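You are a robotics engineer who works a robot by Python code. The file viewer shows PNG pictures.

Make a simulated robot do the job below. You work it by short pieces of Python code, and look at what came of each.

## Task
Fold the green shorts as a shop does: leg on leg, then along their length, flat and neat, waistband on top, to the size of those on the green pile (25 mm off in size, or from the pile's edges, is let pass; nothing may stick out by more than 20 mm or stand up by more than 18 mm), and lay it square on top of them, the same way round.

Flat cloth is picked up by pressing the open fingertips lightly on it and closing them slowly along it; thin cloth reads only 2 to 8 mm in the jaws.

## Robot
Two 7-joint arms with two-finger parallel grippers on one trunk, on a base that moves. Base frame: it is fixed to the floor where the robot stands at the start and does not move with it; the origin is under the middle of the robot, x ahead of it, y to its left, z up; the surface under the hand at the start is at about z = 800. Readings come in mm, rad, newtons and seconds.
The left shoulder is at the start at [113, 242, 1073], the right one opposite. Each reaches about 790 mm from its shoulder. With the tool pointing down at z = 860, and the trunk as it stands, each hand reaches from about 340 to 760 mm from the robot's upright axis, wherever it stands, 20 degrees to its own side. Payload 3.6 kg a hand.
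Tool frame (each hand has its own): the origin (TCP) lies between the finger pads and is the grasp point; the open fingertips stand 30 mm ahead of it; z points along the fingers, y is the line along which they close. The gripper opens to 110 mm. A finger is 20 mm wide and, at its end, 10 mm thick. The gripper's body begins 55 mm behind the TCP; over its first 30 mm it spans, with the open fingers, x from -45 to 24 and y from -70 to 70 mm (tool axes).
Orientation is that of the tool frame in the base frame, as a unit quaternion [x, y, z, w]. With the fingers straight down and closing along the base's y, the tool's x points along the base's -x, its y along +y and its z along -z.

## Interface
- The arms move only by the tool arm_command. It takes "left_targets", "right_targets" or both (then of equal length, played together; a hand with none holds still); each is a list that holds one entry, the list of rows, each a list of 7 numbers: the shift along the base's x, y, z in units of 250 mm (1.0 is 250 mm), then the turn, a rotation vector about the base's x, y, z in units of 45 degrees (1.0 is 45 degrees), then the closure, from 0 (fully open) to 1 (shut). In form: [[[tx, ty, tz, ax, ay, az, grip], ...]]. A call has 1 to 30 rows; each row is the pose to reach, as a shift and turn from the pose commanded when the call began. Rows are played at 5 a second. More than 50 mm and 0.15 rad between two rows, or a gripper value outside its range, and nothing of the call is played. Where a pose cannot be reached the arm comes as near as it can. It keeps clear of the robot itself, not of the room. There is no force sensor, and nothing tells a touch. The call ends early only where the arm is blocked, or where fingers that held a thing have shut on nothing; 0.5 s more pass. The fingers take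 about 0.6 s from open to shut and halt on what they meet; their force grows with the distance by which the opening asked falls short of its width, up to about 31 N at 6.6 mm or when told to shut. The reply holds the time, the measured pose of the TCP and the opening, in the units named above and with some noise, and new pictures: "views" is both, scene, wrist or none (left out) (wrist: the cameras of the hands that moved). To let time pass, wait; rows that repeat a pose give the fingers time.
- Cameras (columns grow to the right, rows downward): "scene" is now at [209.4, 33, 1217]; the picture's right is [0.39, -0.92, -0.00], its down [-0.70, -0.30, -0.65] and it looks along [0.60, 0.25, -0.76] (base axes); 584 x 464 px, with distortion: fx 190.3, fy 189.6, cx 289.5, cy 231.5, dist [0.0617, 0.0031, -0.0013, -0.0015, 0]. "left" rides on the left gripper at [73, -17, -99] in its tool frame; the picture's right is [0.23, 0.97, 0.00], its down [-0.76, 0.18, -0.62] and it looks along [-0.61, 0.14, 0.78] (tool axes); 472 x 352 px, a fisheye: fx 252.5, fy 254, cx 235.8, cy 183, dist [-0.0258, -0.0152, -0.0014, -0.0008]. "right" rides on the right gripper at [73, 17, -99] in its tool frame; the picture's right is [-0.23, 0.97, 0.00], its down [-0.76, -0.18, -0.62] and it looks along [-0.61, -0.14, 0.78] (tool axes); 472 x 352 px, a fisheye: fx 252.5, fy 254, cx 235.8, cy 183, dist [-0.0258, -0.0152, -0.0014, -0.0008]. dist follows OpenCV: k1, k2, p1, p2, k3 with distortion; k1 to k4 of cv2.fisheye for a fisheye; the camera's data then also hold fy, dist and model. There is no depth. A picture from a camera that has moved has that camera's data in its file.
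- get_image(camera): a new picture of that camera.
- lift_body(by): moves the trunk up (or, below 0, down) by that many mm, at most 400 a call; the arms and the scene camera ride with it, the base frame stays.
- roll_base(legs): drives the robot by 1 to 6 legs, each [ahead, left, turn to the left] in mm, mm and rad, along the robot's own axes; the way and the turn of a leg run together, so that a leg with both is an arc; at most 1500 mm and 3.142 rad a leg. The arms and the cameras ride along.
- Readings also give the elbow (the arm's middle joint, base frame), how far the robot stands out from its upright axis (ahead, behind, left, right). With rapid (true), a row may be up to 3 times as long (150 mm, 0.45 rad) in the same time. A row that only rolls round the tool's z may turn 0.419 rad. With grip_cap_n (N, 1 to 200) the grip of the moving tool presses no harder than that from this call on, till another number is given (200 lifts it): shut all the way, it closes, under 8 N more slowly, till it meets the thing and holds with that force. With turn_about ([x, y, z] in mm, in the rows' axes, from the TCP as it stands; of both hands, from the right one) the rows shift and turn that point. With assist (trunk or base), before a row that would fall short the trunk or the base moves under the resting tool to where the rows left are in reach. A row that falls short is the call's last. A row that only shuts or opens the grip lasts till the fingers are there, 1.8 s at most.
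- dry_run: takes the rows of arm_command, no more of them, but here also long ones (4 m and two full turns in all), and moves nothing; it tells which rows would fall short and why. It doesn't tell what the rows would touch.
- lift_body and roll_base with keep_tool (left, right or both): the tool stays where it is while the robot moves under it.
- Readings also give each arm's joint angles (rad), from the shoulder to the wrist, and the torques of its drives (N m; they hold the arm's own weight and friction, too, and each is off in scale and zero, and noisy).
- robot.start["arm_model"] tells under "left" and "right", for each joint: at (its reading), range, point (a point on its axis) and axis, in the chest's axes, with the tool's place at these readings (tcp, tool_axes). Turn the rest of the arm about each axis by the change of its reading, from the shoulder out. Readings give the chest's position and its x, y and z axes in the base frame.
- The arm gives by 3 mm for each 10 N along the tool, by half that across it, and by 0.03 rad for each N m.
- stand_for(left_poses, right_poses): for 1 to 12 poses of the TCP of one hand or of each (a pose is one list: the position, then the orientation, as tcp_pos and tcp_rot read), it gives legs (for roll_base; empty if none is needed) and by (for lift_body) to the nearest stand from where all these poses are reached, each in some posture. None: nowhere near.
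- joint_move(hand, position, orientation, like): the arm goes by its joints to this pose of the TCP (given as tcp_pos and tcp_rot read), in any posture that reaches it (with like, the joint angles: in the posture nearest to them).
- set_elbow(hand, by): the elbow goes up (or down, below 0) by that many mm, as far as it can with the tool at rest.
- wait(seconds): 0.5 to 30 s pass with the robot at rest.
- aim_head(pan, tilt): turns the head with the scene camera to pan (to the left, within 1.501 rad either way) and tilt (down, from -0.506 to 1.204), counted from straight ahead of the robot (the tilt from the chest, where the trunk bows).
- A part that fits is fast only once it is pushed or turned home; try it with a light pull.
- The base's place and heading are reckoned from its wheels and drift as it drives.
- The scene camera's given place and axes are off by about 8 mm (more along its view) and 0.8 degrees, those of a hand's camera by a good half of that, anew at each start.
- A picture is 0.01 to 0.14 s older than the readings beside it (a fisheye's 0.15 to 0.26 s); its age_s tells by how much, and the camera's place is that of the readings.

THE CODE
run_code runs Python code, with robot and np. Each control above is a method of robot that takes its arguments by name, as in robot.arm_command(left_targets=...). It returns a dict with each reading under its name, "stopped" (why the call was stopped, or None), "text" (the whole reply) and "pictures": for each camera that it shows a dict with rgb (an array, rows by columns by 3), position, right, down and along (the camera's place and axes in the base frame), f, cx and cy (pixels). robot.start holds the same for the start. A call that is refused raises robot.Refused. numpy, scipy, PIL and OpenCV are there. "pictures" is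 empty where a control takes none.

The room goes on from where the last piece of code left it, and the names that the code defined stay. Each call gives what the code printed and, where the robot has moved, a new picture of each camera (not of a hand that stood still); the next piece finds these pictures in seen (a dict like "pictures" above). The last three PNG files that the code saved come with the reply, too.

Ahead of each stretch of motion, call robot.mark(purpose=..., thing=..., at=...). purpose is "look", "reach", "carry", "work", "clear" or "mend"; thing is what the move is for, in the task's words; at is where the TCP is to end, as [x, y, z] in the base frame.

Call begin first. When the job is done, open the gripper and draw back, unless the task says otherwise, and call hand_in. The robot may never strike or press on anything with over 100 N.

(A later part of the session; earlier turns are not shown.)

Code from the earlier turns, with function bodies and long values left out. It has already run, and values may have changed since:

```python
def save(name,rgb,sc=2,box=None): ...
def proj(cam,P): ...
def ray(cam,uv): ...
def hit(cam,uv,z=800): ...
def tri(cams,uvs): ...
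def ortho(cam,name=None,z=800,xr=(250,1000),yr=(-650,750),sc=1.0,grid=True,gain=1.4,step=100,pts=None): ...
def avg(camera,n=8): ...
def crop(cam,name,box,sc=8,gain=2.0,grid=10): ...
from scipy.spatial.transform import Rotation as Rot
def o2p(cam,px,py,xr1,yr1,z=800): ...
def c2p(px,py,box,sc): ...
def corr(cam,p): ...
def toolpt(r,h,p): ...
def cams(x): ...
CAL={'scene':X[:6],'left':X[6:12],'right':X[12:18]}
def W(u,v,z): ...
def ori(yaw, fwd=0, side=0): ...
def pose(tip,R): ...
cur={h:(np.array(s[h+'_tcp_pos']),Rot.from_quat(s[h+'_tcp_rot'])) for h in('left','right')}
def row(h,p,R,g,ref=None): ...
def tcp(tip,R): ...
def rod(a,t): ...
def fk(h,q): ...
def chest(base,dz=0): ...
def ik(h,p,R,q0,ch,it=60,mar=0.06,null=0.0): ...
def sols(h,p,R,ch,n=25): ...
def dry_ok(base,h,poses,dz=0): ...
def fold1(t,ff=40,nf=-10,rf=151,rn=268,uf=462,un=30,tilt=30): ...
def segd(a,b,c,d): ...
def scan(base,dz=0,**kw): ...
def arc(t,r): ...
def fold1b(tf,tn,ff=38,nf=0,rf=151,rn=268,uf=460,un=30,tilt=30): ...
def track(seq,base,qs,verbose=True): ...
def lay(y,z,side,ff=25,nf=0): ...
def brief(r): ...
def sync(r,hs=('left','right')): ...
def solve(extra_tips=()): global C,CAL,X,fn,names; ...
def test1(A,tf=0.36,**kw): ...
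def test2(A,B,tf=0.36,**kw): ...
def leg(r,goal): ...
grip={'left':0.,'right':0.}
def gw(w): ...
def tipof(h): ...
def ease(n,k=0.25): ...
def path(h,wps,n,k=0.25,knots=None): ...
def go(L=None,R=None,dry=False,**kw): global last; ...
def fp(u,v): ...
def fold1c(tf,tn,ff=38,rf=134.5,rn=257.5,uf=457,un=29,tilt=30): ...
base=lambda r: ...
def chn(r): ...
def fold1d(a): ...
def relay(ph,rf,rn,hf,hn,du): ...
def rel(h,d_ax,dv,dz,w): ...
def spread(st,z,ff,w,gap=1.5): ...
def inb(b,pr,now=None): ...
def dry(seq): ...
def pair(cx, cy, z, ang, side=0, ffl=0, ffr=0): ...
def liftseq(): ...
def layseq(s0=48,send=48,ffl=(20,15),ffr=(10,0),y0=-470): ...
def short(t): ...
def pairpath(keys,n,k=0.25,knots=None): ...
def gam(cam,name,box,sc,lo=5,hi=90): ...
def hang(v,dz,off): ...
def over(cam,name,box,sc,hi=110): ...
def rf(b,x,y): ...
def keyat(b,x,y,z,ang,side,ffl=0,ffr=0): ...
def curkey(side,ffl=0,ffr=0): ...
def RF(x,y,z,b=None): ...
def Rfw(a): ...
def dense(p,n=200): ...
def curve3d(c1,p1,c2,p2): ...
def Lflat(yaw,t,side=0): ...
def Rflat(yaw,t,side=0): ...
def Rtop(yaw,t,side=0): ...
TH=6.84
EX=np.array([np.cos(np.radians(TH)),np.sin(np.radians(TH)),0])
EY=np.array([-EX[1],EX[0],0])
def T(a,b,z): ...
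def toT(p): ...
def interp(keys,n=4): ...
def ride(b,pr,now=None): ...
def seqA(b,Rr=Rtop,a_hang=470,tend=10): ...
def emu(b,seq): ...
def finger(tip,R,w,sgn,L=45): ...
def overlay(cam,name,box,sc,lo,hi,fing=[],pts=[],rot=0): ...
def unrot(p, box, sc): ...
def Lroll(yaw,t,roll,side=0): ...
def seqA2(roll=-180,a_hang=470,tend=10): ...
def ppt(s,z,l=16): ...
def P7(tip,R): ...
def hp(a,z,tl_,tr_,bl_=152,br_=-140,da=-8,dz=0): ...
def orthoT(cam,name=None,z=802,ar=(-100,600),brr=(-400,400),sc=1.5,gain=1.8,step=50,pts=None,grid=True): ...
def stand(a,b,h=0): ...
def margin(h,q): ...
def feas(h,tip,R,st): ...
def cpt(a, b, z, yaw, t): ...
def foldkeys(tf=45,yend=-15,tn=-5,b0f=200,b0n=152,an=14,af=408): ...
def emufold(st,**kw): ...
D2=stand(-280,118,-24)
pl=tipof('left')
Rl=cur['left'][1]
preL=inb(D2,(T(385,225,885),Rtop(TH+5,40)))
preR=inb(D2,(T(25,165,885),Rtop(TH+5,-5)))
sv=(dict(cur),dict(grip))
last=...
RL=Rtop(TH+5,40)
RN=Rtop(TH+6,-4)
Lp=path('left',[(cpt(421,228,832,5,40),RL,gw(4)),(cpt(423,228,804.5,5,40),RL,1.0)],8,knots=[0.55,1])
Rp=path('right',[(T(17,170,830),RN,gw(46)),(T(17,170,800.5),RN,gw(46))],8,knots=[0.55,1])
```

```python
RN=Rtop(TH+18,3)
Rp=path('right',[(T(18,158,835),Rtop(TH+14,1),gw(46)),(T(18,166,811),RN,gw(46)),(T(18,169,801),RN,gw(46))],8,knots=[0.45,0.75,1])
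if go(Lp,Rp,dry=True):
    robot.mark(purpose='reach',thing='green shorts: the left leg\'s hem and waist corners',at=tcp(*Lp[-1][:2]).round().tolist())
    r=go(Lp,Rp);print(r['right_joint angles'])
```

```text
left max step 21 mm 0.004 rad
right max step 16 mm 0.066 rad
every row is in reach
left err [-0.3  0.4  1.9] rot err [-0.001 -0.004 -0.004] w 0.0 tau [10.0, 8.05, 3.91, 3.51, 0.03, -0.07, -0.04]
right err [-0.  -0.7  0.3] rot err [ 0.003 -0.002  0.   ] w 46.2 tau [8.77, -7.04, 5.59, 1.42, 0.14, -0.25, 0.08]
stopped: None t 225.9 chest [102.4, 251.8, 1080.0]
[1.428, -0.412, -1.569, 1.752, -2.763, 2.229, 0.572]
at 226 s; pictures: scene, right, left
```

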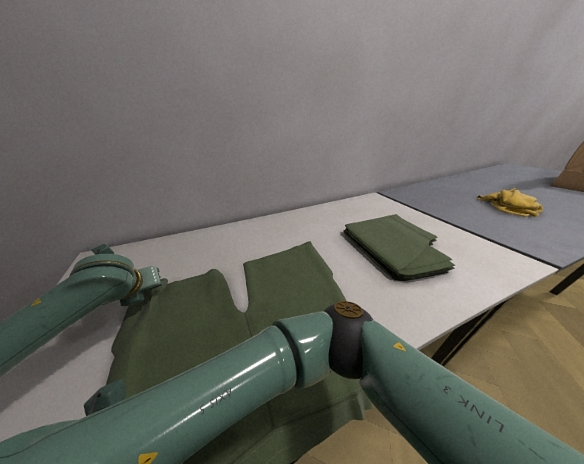

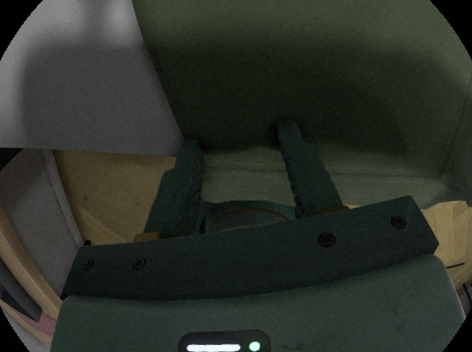

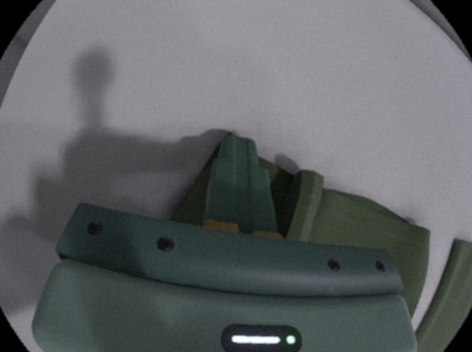

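```python
Lp=[(cpt(423-2*t,228+70*t,804.2,5,40),RL,1.0) for t in ease(10)]
Lp+=[(cpt(420,296,812,5,40),RL,1.0),(cpt(419,288,822,5,40),RL,gw(24)),(cpt(418,281,824,5,40),RL,gw(46))]
Rp=[(T(19,169,798.5),RN,gw(46))]*len(Lp)
if go(Lp,Rp,dry=True):
    robot.mark(purpose='mend',thing='green shorts: stroke the left leg flat',at=tcp(*Lp[-1][:2]).round().tolist())
    r=go(Lp,Rp)
    S=corr(avg('scene',8),CAL['scene']);orthoT(S,'o.png',z=803,ar=(100,520),brr=(-400,400),sc=1.5)
    Lc=corr(avg('left',12),CAL['left']);orthoT(Lc,'l.png',z=806,ar=(320,480),brr=(-20,360),sc=3,gain=3,step=20)
```

```text
left max step 13 mm 0.000 rad
right max step 3 mm 0.000 rad
every row is in reach
left err [ 0.8 -0.8 -0.4] rot err [-0.002  0.    -0.001] w 46.4 tau [12.51, 10.0, 5.8, 3.21, -0.7, -0.2, -0.01]
right err [-0.3 -0.9  1.5] rot err [ 0.003 -0.     0.   ] w 46.2 tau [7.57, -5.59, 3.82, 0.96, -0.13, -0.26, 0.1]
stopped: None t 229.8 chest [102.6, 251.8, 1079.9]
at 230 s; pictures: scene, left, o.png, l.png
```

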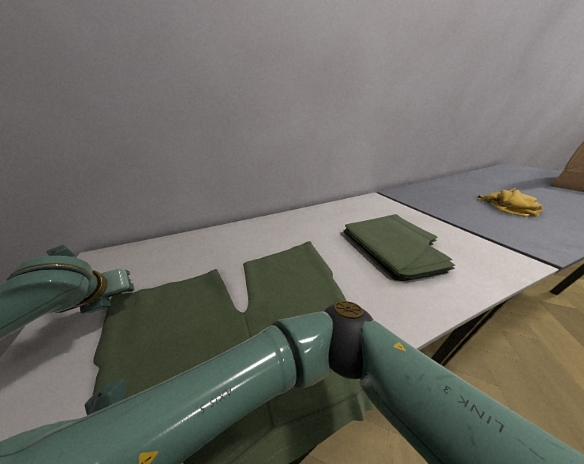

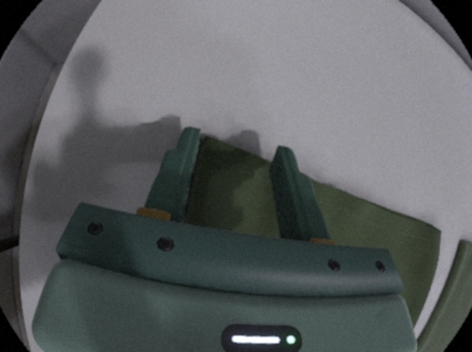

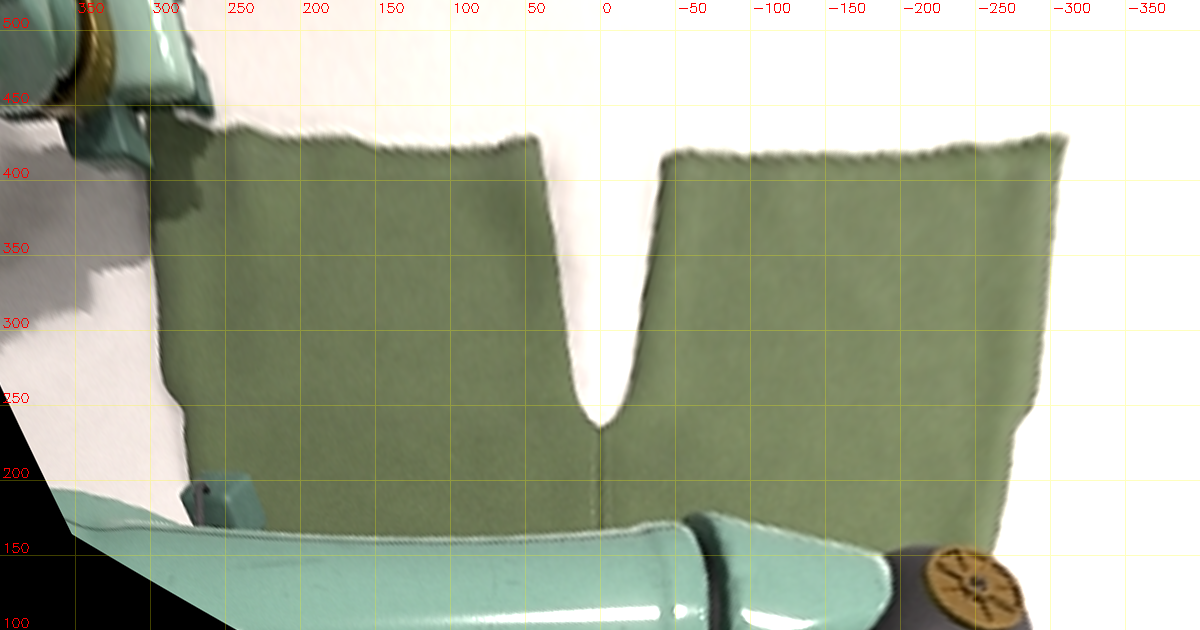

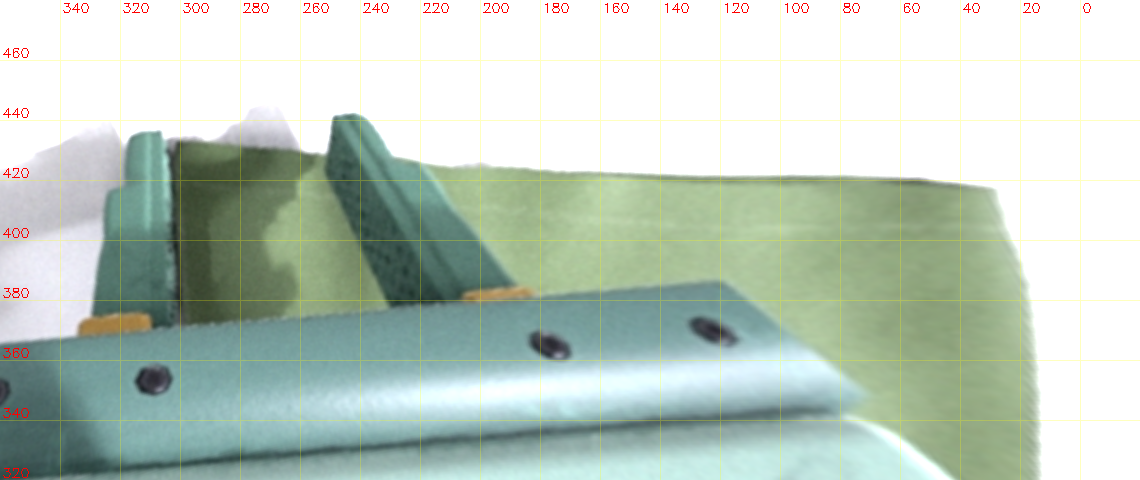

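```python
RL=Rtop(TH+5,40)
Lp=[(cpt(417,277,814,5,40),RL,gw(46)),(cpt(416,274,806,5,40),RL,gw(46)),(cpt(416,274,803.8,5,40),RL,gw(46)),(cpt(416,274,803.8,5,40),RL,gw(46))]
eN=Rot.from_euler('z',TH+18,degrees=True).apply([0,1,0]);eF=Rot.from_euler('z',TH+5,degrees=True).apply([0,1,0])
Rp=[(T(19,169,797.8),RN,gw(46))]*4
for w,dz in((41,0),(36,0),(31,0),(26,0),(21,0),(16,0),(11,0.3),(5,1),(0,2),(0,2)):
    s=(46-max(w,5))/2
    Lp.append((cpt(416,274,803.8+dz,5,40)-s*eF,RL,gw(w)));Rp.append((T(19,169,797.8+dz)-s*eN,RN,gw(w)))
pl0,pr0=Lp[-1][0],Rp[-1][0]
for t in(.2,.6,1):
    Lp.append((pl0+t*(np.array([0,0,40])-4*EY),RL,1.0));Rp.append((pr0+t*(np.array([0,0,25])-3*EY),RN,1.0))
print(toT(pl0),toT(pr0))
if go(Lp,Rp,dry=True):
    robot.mark(purpose='work',thing='green shorts: pinch the left leg\'s edge for leg on leg',at=tcp(*Lp[-1][:2]).round().tolist())
    r=go(Lp,Rp)
    Lc=corr(avg('left',12),CAL['left']);Rc=corr(avg('right',10),CAL['right']);gam(Lc,'l.png',(100,70,400,280),3,3,90);gam(Rc,'r.png',(100,30,400,260),3,3,80)
```

```text
[425.418 254.246 812.228] [ 25.335 149.503 799.8  ]
left max step 16 mm 0.000 rad
right max step 10 mm 0.000 rad
every row is in reach
left err [ 0.7  0.  -0.2] rot err [-0.002  0.002  0.004] w 2.9 tau [13.63, 8.3, 5.5, 3.4, -0.81, -0.11, -0.06]
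right err [-0.1  0.5  0. ] rot err [ 0.003 -0.    -0.002] w 4.9 tau [9.05, -4.34, 6.11, 0.69, 0.16, -0.09, 0.03]
stopped: None t 233.9 chest [103.0, 251.9, 1079.2]
at 234 s; pictures: scene, right, left, l.png, r.png
```

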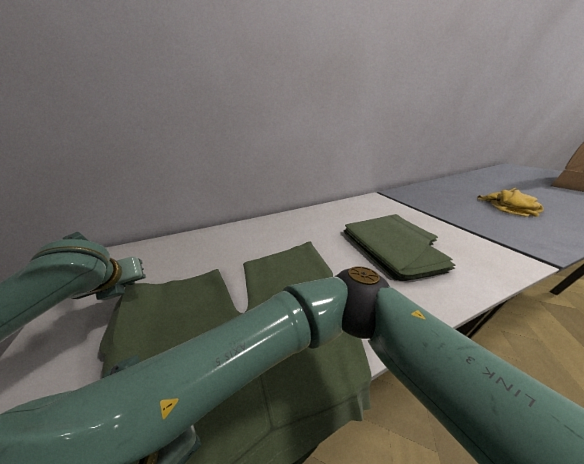

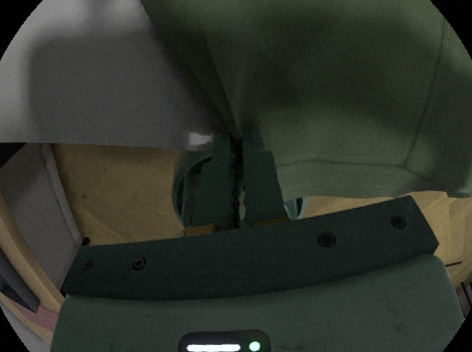

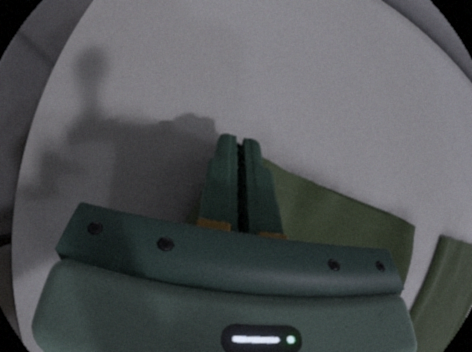

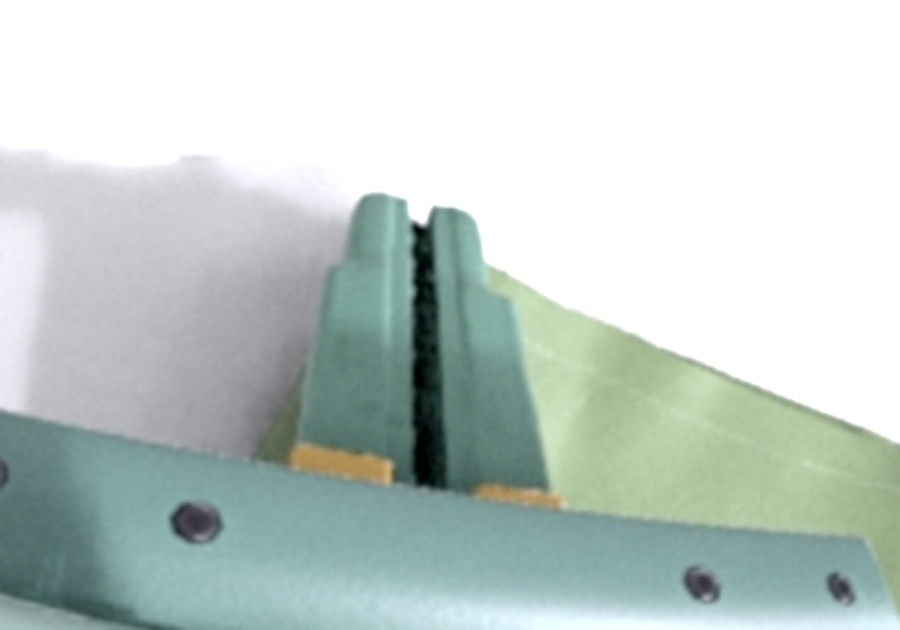

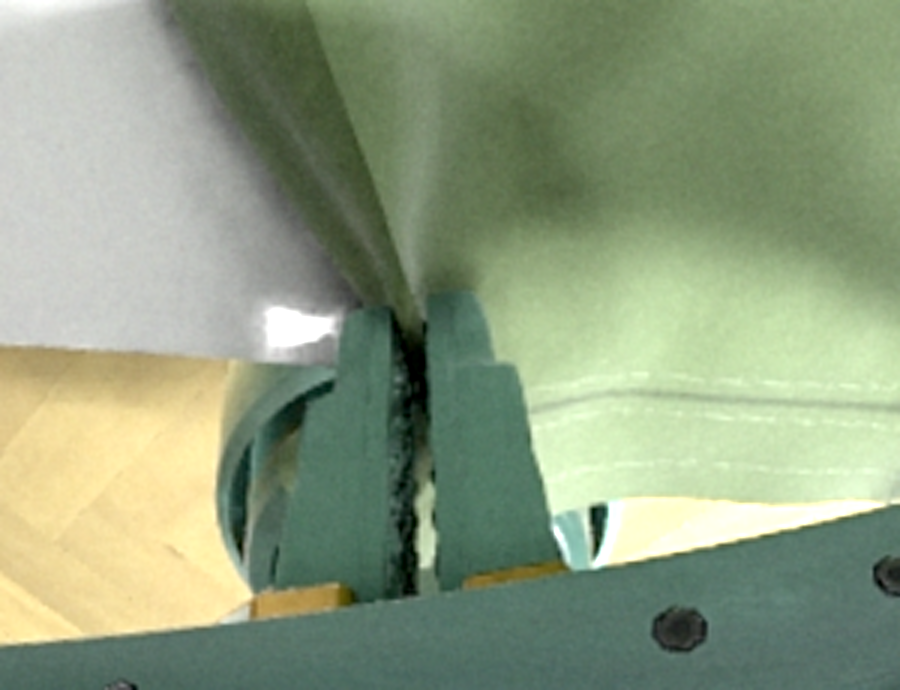

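```python
KF=[(T(425,190,940),Rtop(TH+3,45)),(T(425,100,1008),Rtop(TH+1,50)),(T(425,0,1030),Rtop(TH-3,52)),(T(425,-95,1000),Rtop(TH-7,52)),(T(425,-175,930),Rtop(TH-10,52)),(T(424,-217,842),Rtop(TH-13,50))]
KN=[(T(25,112,882),Rtop(TH+13,1)),(T(25,60,922),Rtop(TH+9,0)),(T(25,0,935),Rtop(TH+4,0)),(T(25,-56,918),Rtop(TH,0)),(T(25,-104,878),Rtop(TH-4,0)),(T(25,-128,830),Rtop(TH-6,0))]
Lp=path('left',[k+(1.0,) for k in KF],22);Rp=path('right',[k+(1.0,) for k in KN],22)
print(np.round([np.linalg.norm(a[0]-b[0]) for a,b in zip(Lp,Rp)]),np.linalg.norm(pl0-pr0))
ok=go(Lp+[(T(424,-236,822),Rtop(TH-15,50),1)],Rp+[(T(25,-142,812),Rtop(TH-6,0),1)],dry=True)
if go(Lp,Rp,dry=True):
    robot.mark(purpose='work',thing='green shorts: fold leg on leg',at=tcp(*Lp[-1][:2]).round().tolist())
    r=go(Lp,Rp)
    S=corr(avg('scene',8),CAL['scene']);orthoT(S,'o.png',z=806,ar=(-80,520),brr=(-400,150),sc=1.7)
    Lc=corr(avg('left',12),CAL['left']);Rc=corr(avg('right',10),CAL['right']);gam(Lc,'l.png',(0,0,472,300),2.3,3,110);gam(Rc,'r.png',(0,0,472,300),2.3,3,100)
```

```text
[414. 414. 413. 412. 412. 411. 411. 411. 411. 411. 411. 411. 410. 410. 410. 410. 410. 409. 409. 409. 409. 409.] 413.75345700119635
left max step 39 mm 0.035 rad
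right max step 23 mm 0.030 rad
every row is in reach
left max step 39 mm 0.031 rad
right max step 23 mm 0.030 rad
every row is in reach
left err [ 1.3 -0.7 -0.2] rot err [-0.003 -0.004  0.005] w 2.9 tau [22.24, -1.86, 3.32, 4.43, -0.72, -0.18, 0.02]
right err [ 0.5 -0.2 -0.2] rot err [ 0.002  0.002 -0.001] w 4.9 tau [11.58, -0.93, 5.76, -0.09, 0.13, -0.12, 0.01]
stopped: None t 239.4 chest [102.6, 251.7, 1080.5]
at 239 s; pictures: scene, right, left, o.png, l.png, r.png
```

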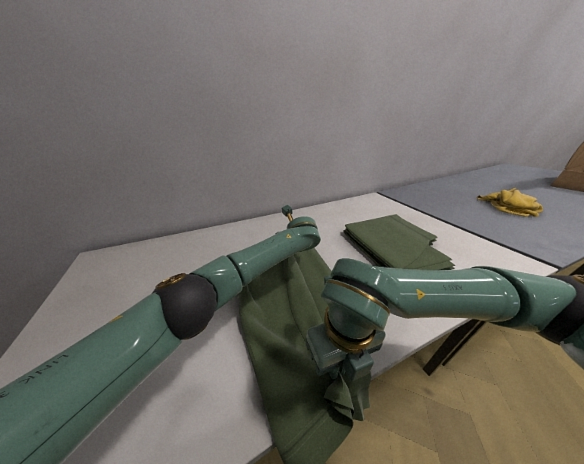

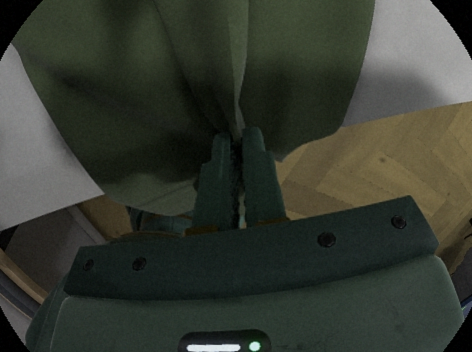

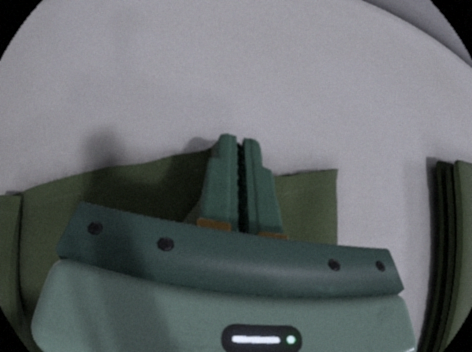

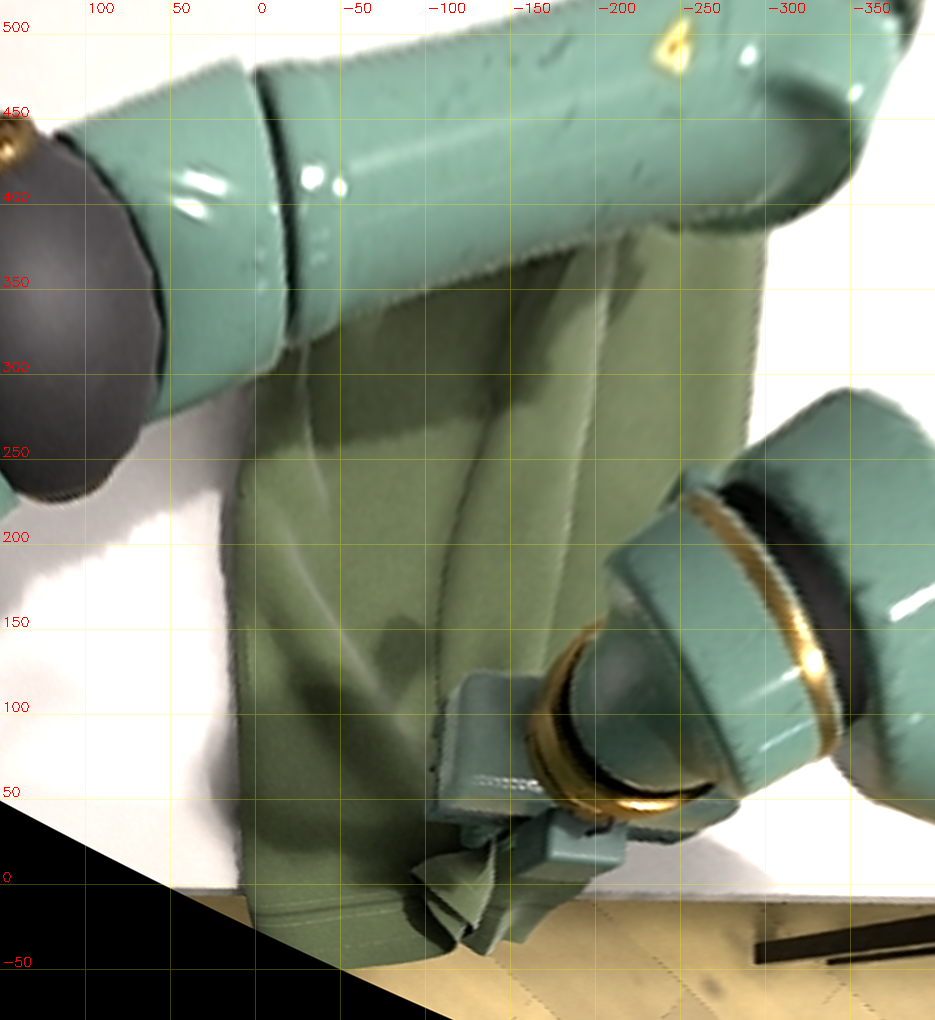

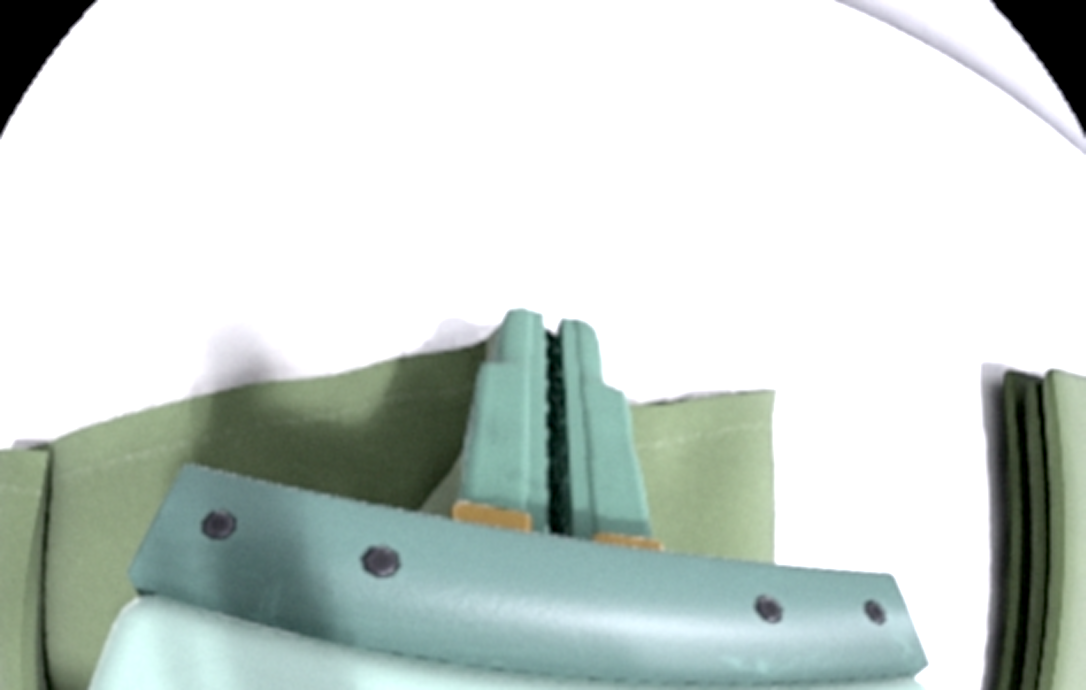

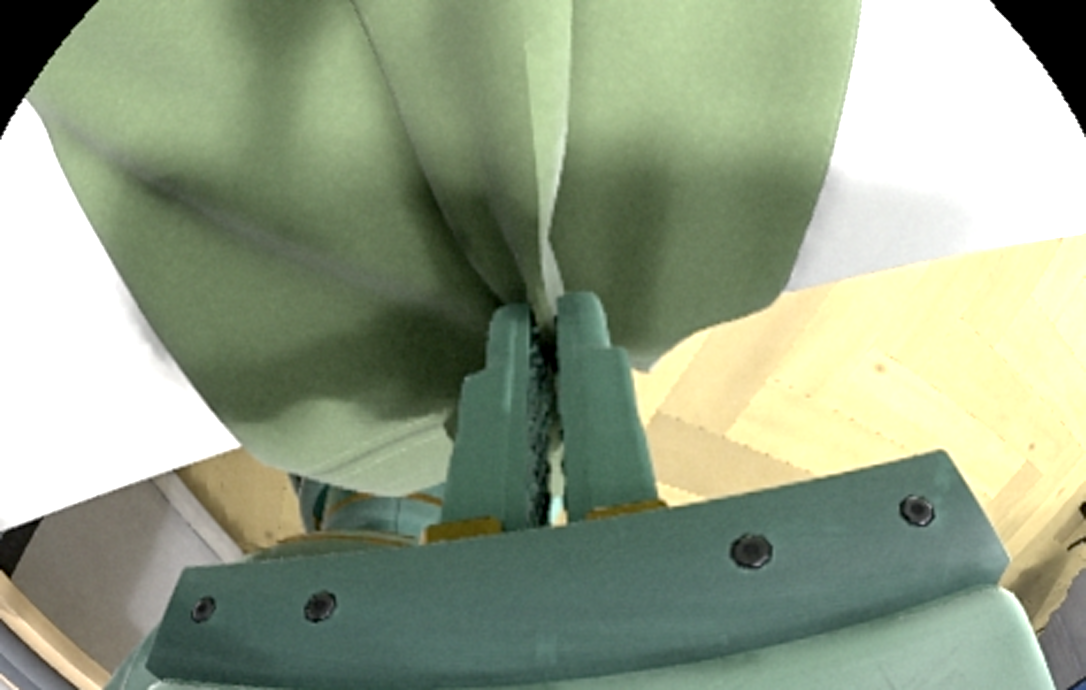

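```python
Lc=corr(avg('left',20),CAL['left'])
orthoT(Lc,'l.png',z=808,ar=(240,480),brr=(-340,60),sc=3,gain=2.6,step=20)
orthoT(Rc,'r.png',z=808,ar=(-60,180),brr=(-300,60),sc=3,gain=2.6,step=20)
S=corr(avg('scene',20),CAL['scene']);gam(S,'s.png',(220,250,380,464),5,8,85)
```

```text
at 239 s; pictures: l.png, r.png, s.png
```

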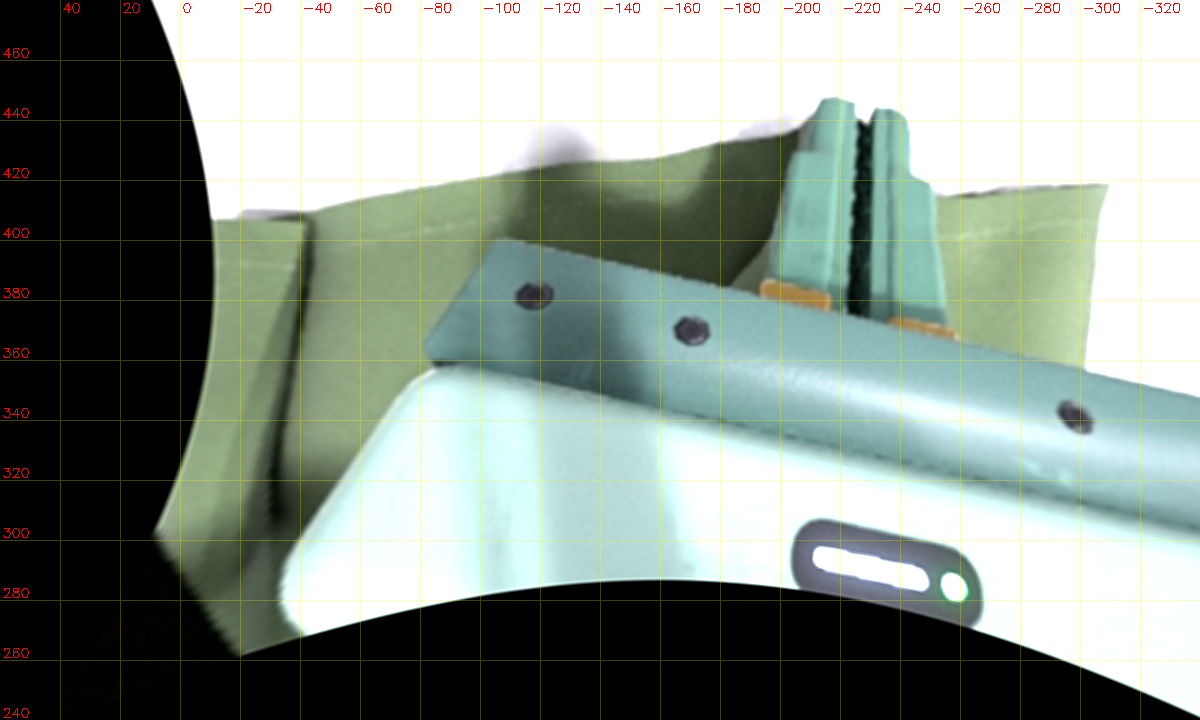

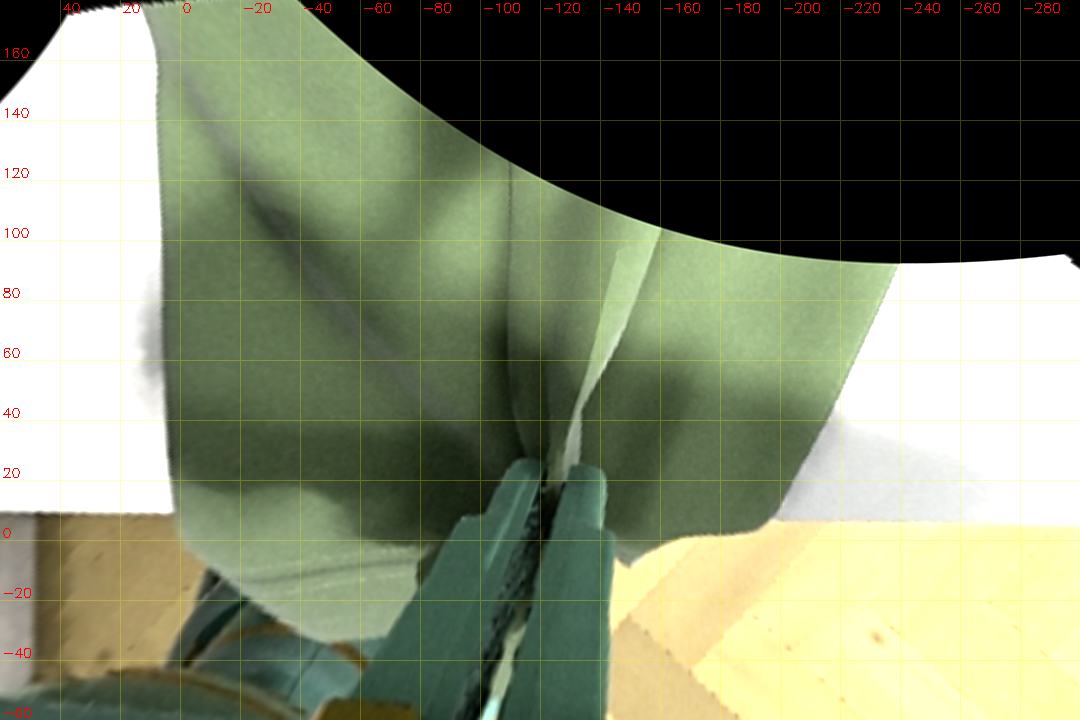

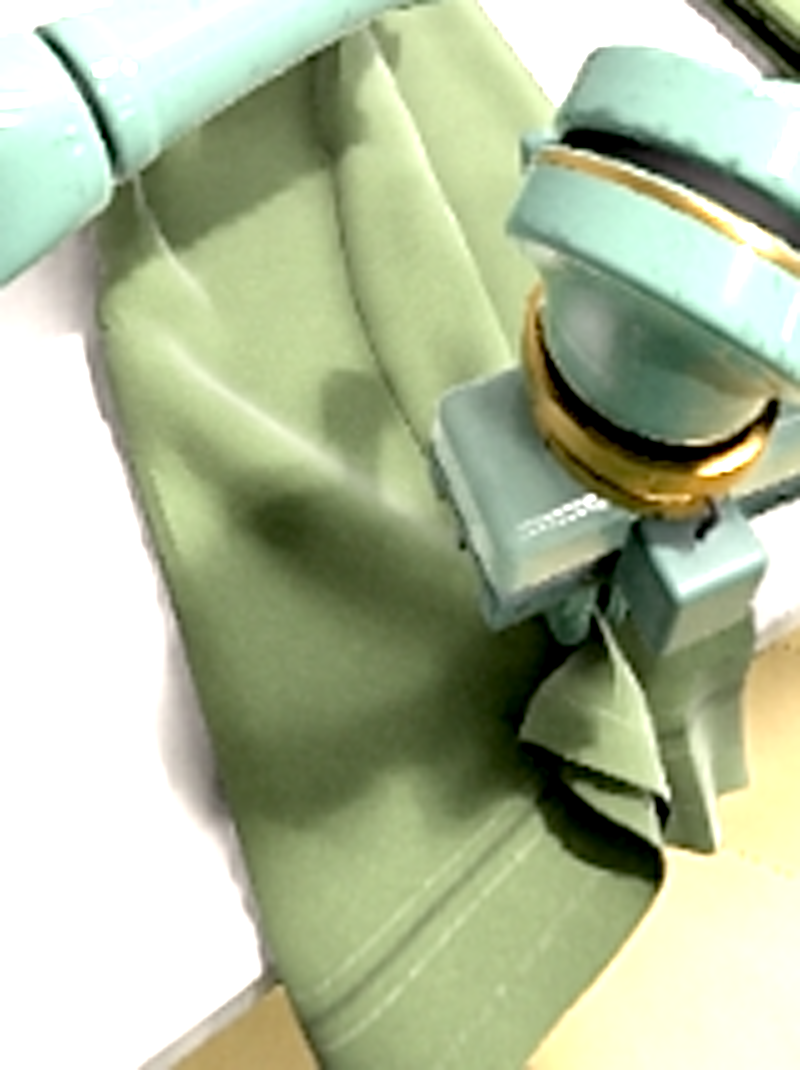

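```python
Lp=path('left',[(T(421,-240,824),Rtop(TH-16,50),1.0)],5);Rp=path('right',[(T(25,-143,815),Rtop(TH-6,0),1.0)],5)
if go(Lp,Rp,dry=True):
    robot.mark(purpose='work',thing='green shorts: fold leg on leg',at=tcp(*Lp[-1][:2]).round().tolist())
    r=go(Lp,Rp)
    S=corr(avg('scene',16),CAL['scene']);orthoT(S,'o.png',z=808,ar=(-80,520),brr=(-400,150),sc=1.7,gain=2.2)
    Lc=corr(avg('left',16),CAL['left']);Rc=corr(avg('right',10),CAL['right']);orthoT(Lc,'l.png',z=808,ar=(240,480),brr=(-340,60),sc=3,gain=2.6,step=20);orthoT(Rc,'r.png',z=808,ar=(-60,180),brr=(-300,60),sc=3,gain=2.6,step=20)
```

```text
left max step 7 mm 0.013 rad
right max step 5 mm 0.000 rad
every row is in reach
left err [ 0.7 -0.7  1. ] rot err [0.001 0.001 0.006] w 3.0 tau [22.29, -2.12, 2.21, 3.94, -0.68, -0.01, 0.04]
right err [ 0.5 -0.1 -0.4] rot err [ 0.002  0.002 -0.001] w 4.9 tau [11.27, -0.48, 5.2, 1.43, 0.07, -0.02, 0.05]
stopped: None t 240.7 chest [102.4, 251.4, 1080.5]
at 241 s; pictures: scene, right, left, o.png, l.png, r.png
```

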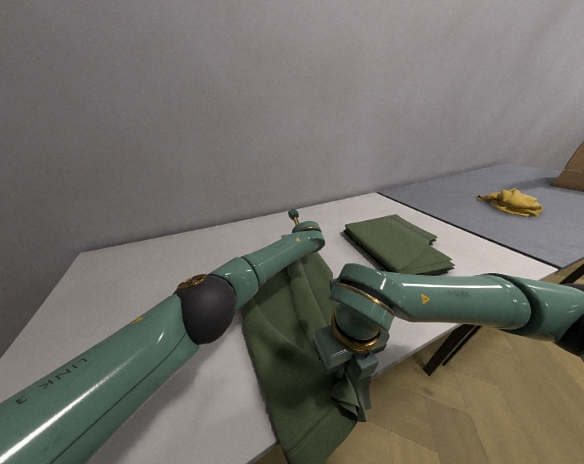

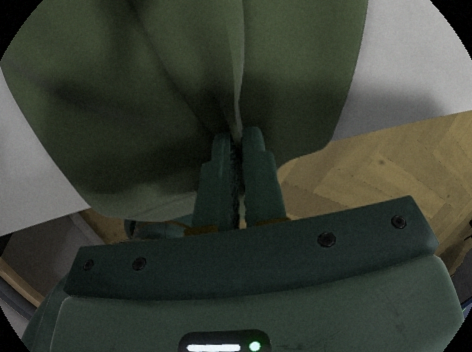

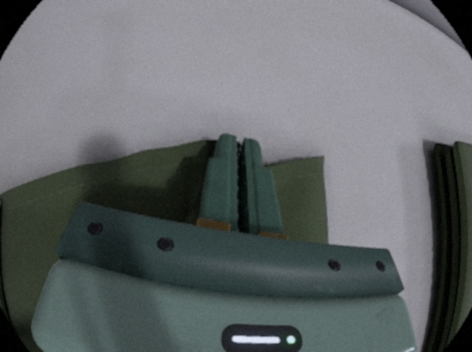

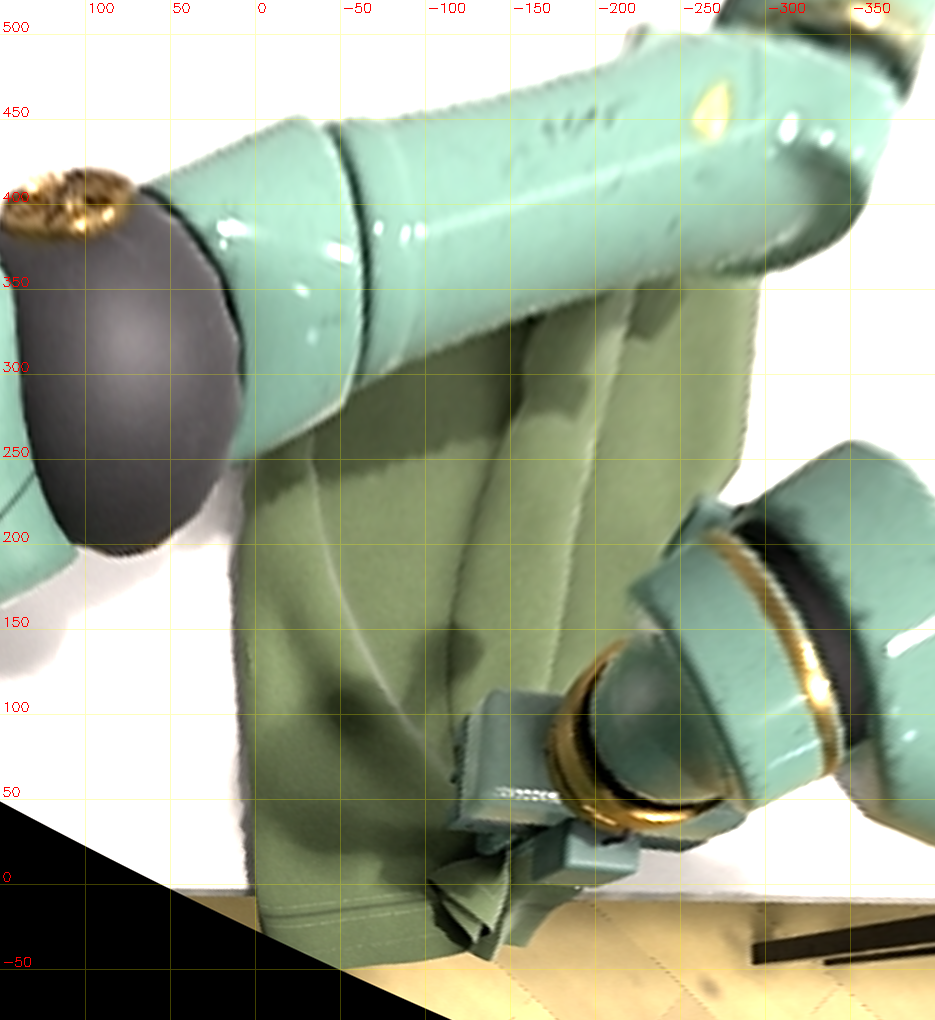

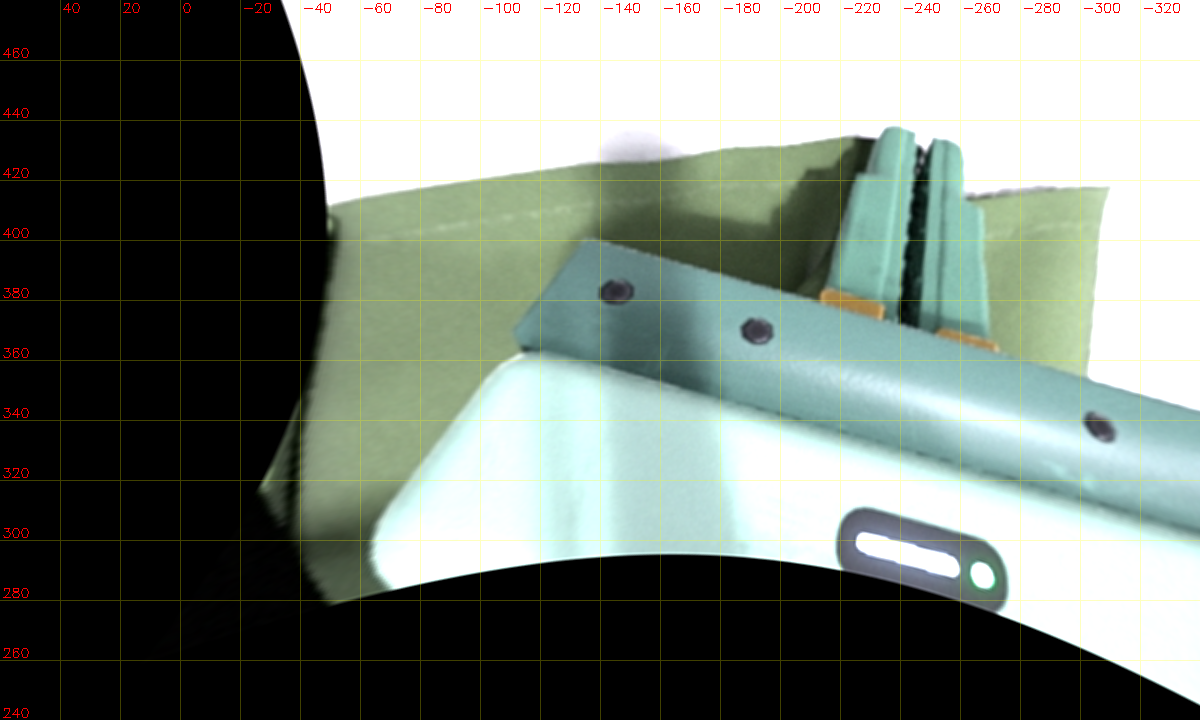

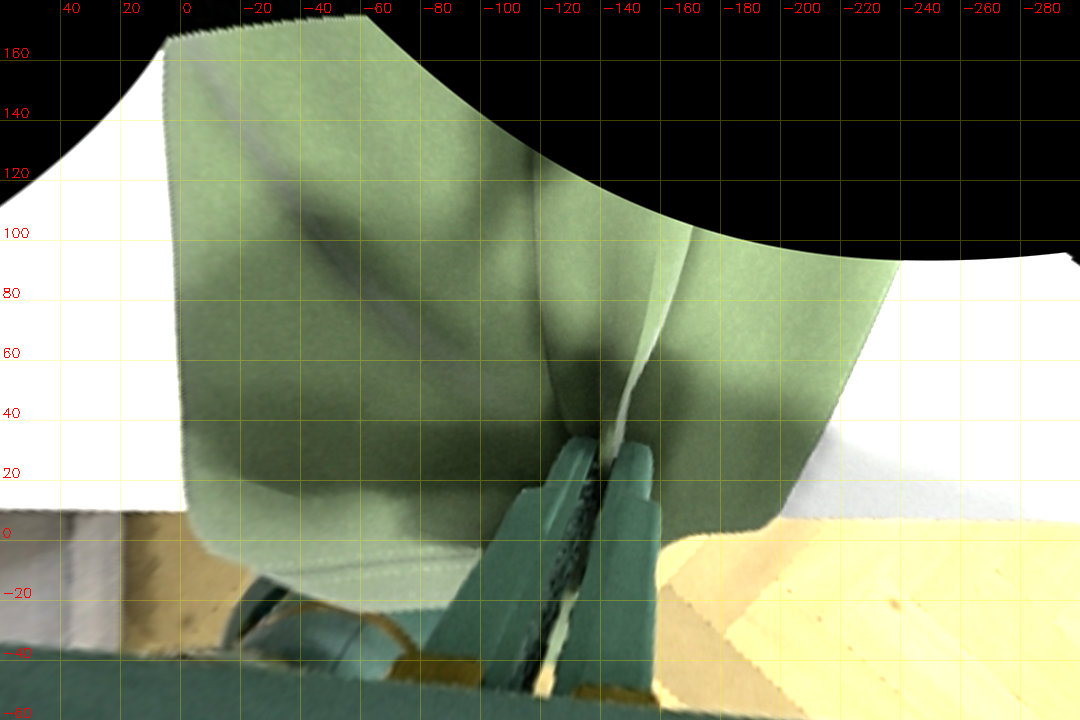

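```python
def chain(h,first,wps,n,**kw):
    sv=(dict(cur),dict(grip));cur[h]=(tcp(*first[-1][:2]),first[-1][1]);grip[h]=first[-1][2]
    o=first+path(h,wps,n,**kw);cur.update(sv[0]);grip.update(sv[1]);return o
pl,pr=tipof('left'),tipof('right');Rl,Rr_=cur['left'][1],cur['right'][1]
Lp=chain('left',[(pl-5*EY,Rl,gw(16)),(pl-13*EY,Rl,gw(34))],[(pl-13*EY-14*EX+np.array([0,0,42]),Rl,gw(40)),(T(335,-115,895),Rtop(TH-12,38),gw(40))],10,knots=[0.35,1])
Rp=chain('right',[(pr-5*EY,Rr_,gw(16)),(pr-13*EY,Rr_,gw(34))],[(pr-13*EY+np.array([0,0,45]),Rr_,gw(40)),(T(95,-105,895),Rtop(TH-12,5),gw(40))],10,knots=[0.4,1])
if go(Lp,Rp,dry=True):
    robot.mark(purpose='reach',thing='green shorts: the turned-back outer edge',at=tcp(*Lp[-1][:2]).round().tolist())
    r=go(Lp,Rp)
    S=corr(avg('scene',16),CAL['scene']);orthoT(S,'o.png',z=808,ar=(-80,520),brr=(-400,150),sc=1.7,gain=2.2)
    Lc=corr(avg('left',16),CAL['left']);Rc=corr(avg('right',10),CAL['right']);orthoT(Lc,'l.png',z=808,ar=(220,480),brr=(-340,60),sc=3,gain=2.6,step=20);orthoT(Rc,'r.png',z=808,ar=(-60,240),brr=(-300,60),sc=3,gain=2.6,step=20)
```

```text
left max step 38 mm 0.041 rad
right max step 24 mm 0.028 rad
left hand would fall short: row 2, 3 (row 2: joint 2 at its end (1 is at the shoulder); short by 5.0 mm and 0.0 rad; another posture of the arm reaches the last pose; with assist the robot looks for a place from which the rows are in reach)
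at 241 s; pictures: scene
```

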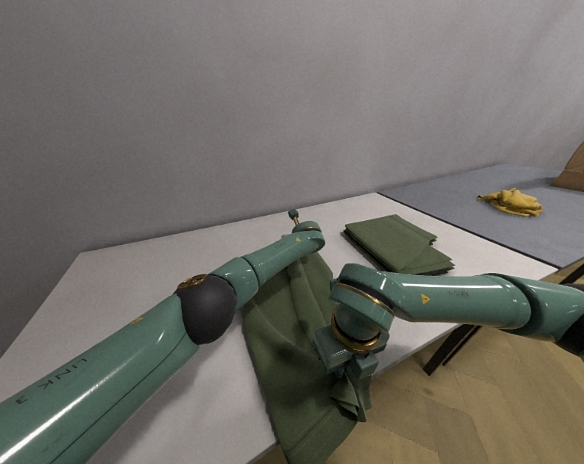

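```python
Lp=chain('left',[(pl-1*EY,Rl,gw(14)),(pl-3*EY+np.array([0,0,2]),Rl,gw(26))],[(pl-2*EY-14*EX+np.array([0,0,42]),Rl,gw(34)),(T(335,-115,895),Rtop(TH-12,38),gw(40))],10,knots=[0.35,1])
if go(Lp,Rp,dry=True):
    robot.mark(purpose='reach',thing='green shorts: the turned-back outer edge',at=tcp(*Lp[-1][:2]).round().tolist())
    r=go(Lp,Rp)
    S=corr(avg('scene',16),CAL['scene']);orthoT(S,'o.png',z=808,ar=(-80,520),brr=(-400,150),sc=1.7,gain=2.2)
    Lc=corr(avg('left',16),CAL['left']);Rc=corr(avg('right',10),CAL['right']);orthoT(Lc,'l.png',z=808,ar=(220,480),brr=(-340,60),sc=3,gain=2.6,step=20);orthoT(Rc,'r.png',z=808,ar=(-60,240),brr=(-300,60),sc=3,gain=2.6,step=20)
```

```text
left max step 36 mm 0.041 rad
right max step 24 mm 0.028 rad
every row is in reach
left err [ 1.4 -0.1 -0.3] rot err [-0.002 -0.006  0.003] w 39.0 tau [20.78, -2.49, 4.93, 4.59, -0.54, -0.41, 0.0]
right err [ 0.2  0.  -0.2] rot err [-0.002 -0.001 -0.002] w 39.5 tau [12.49, -0.92, 6.55, 0.34, -0.06, -0.2, 0.06]
stopped: None t 243.6 chest [102.8, 251.7, 1080.3]
at 244 s; pictures: scene, right, left, o.png, l.png, r.png
```

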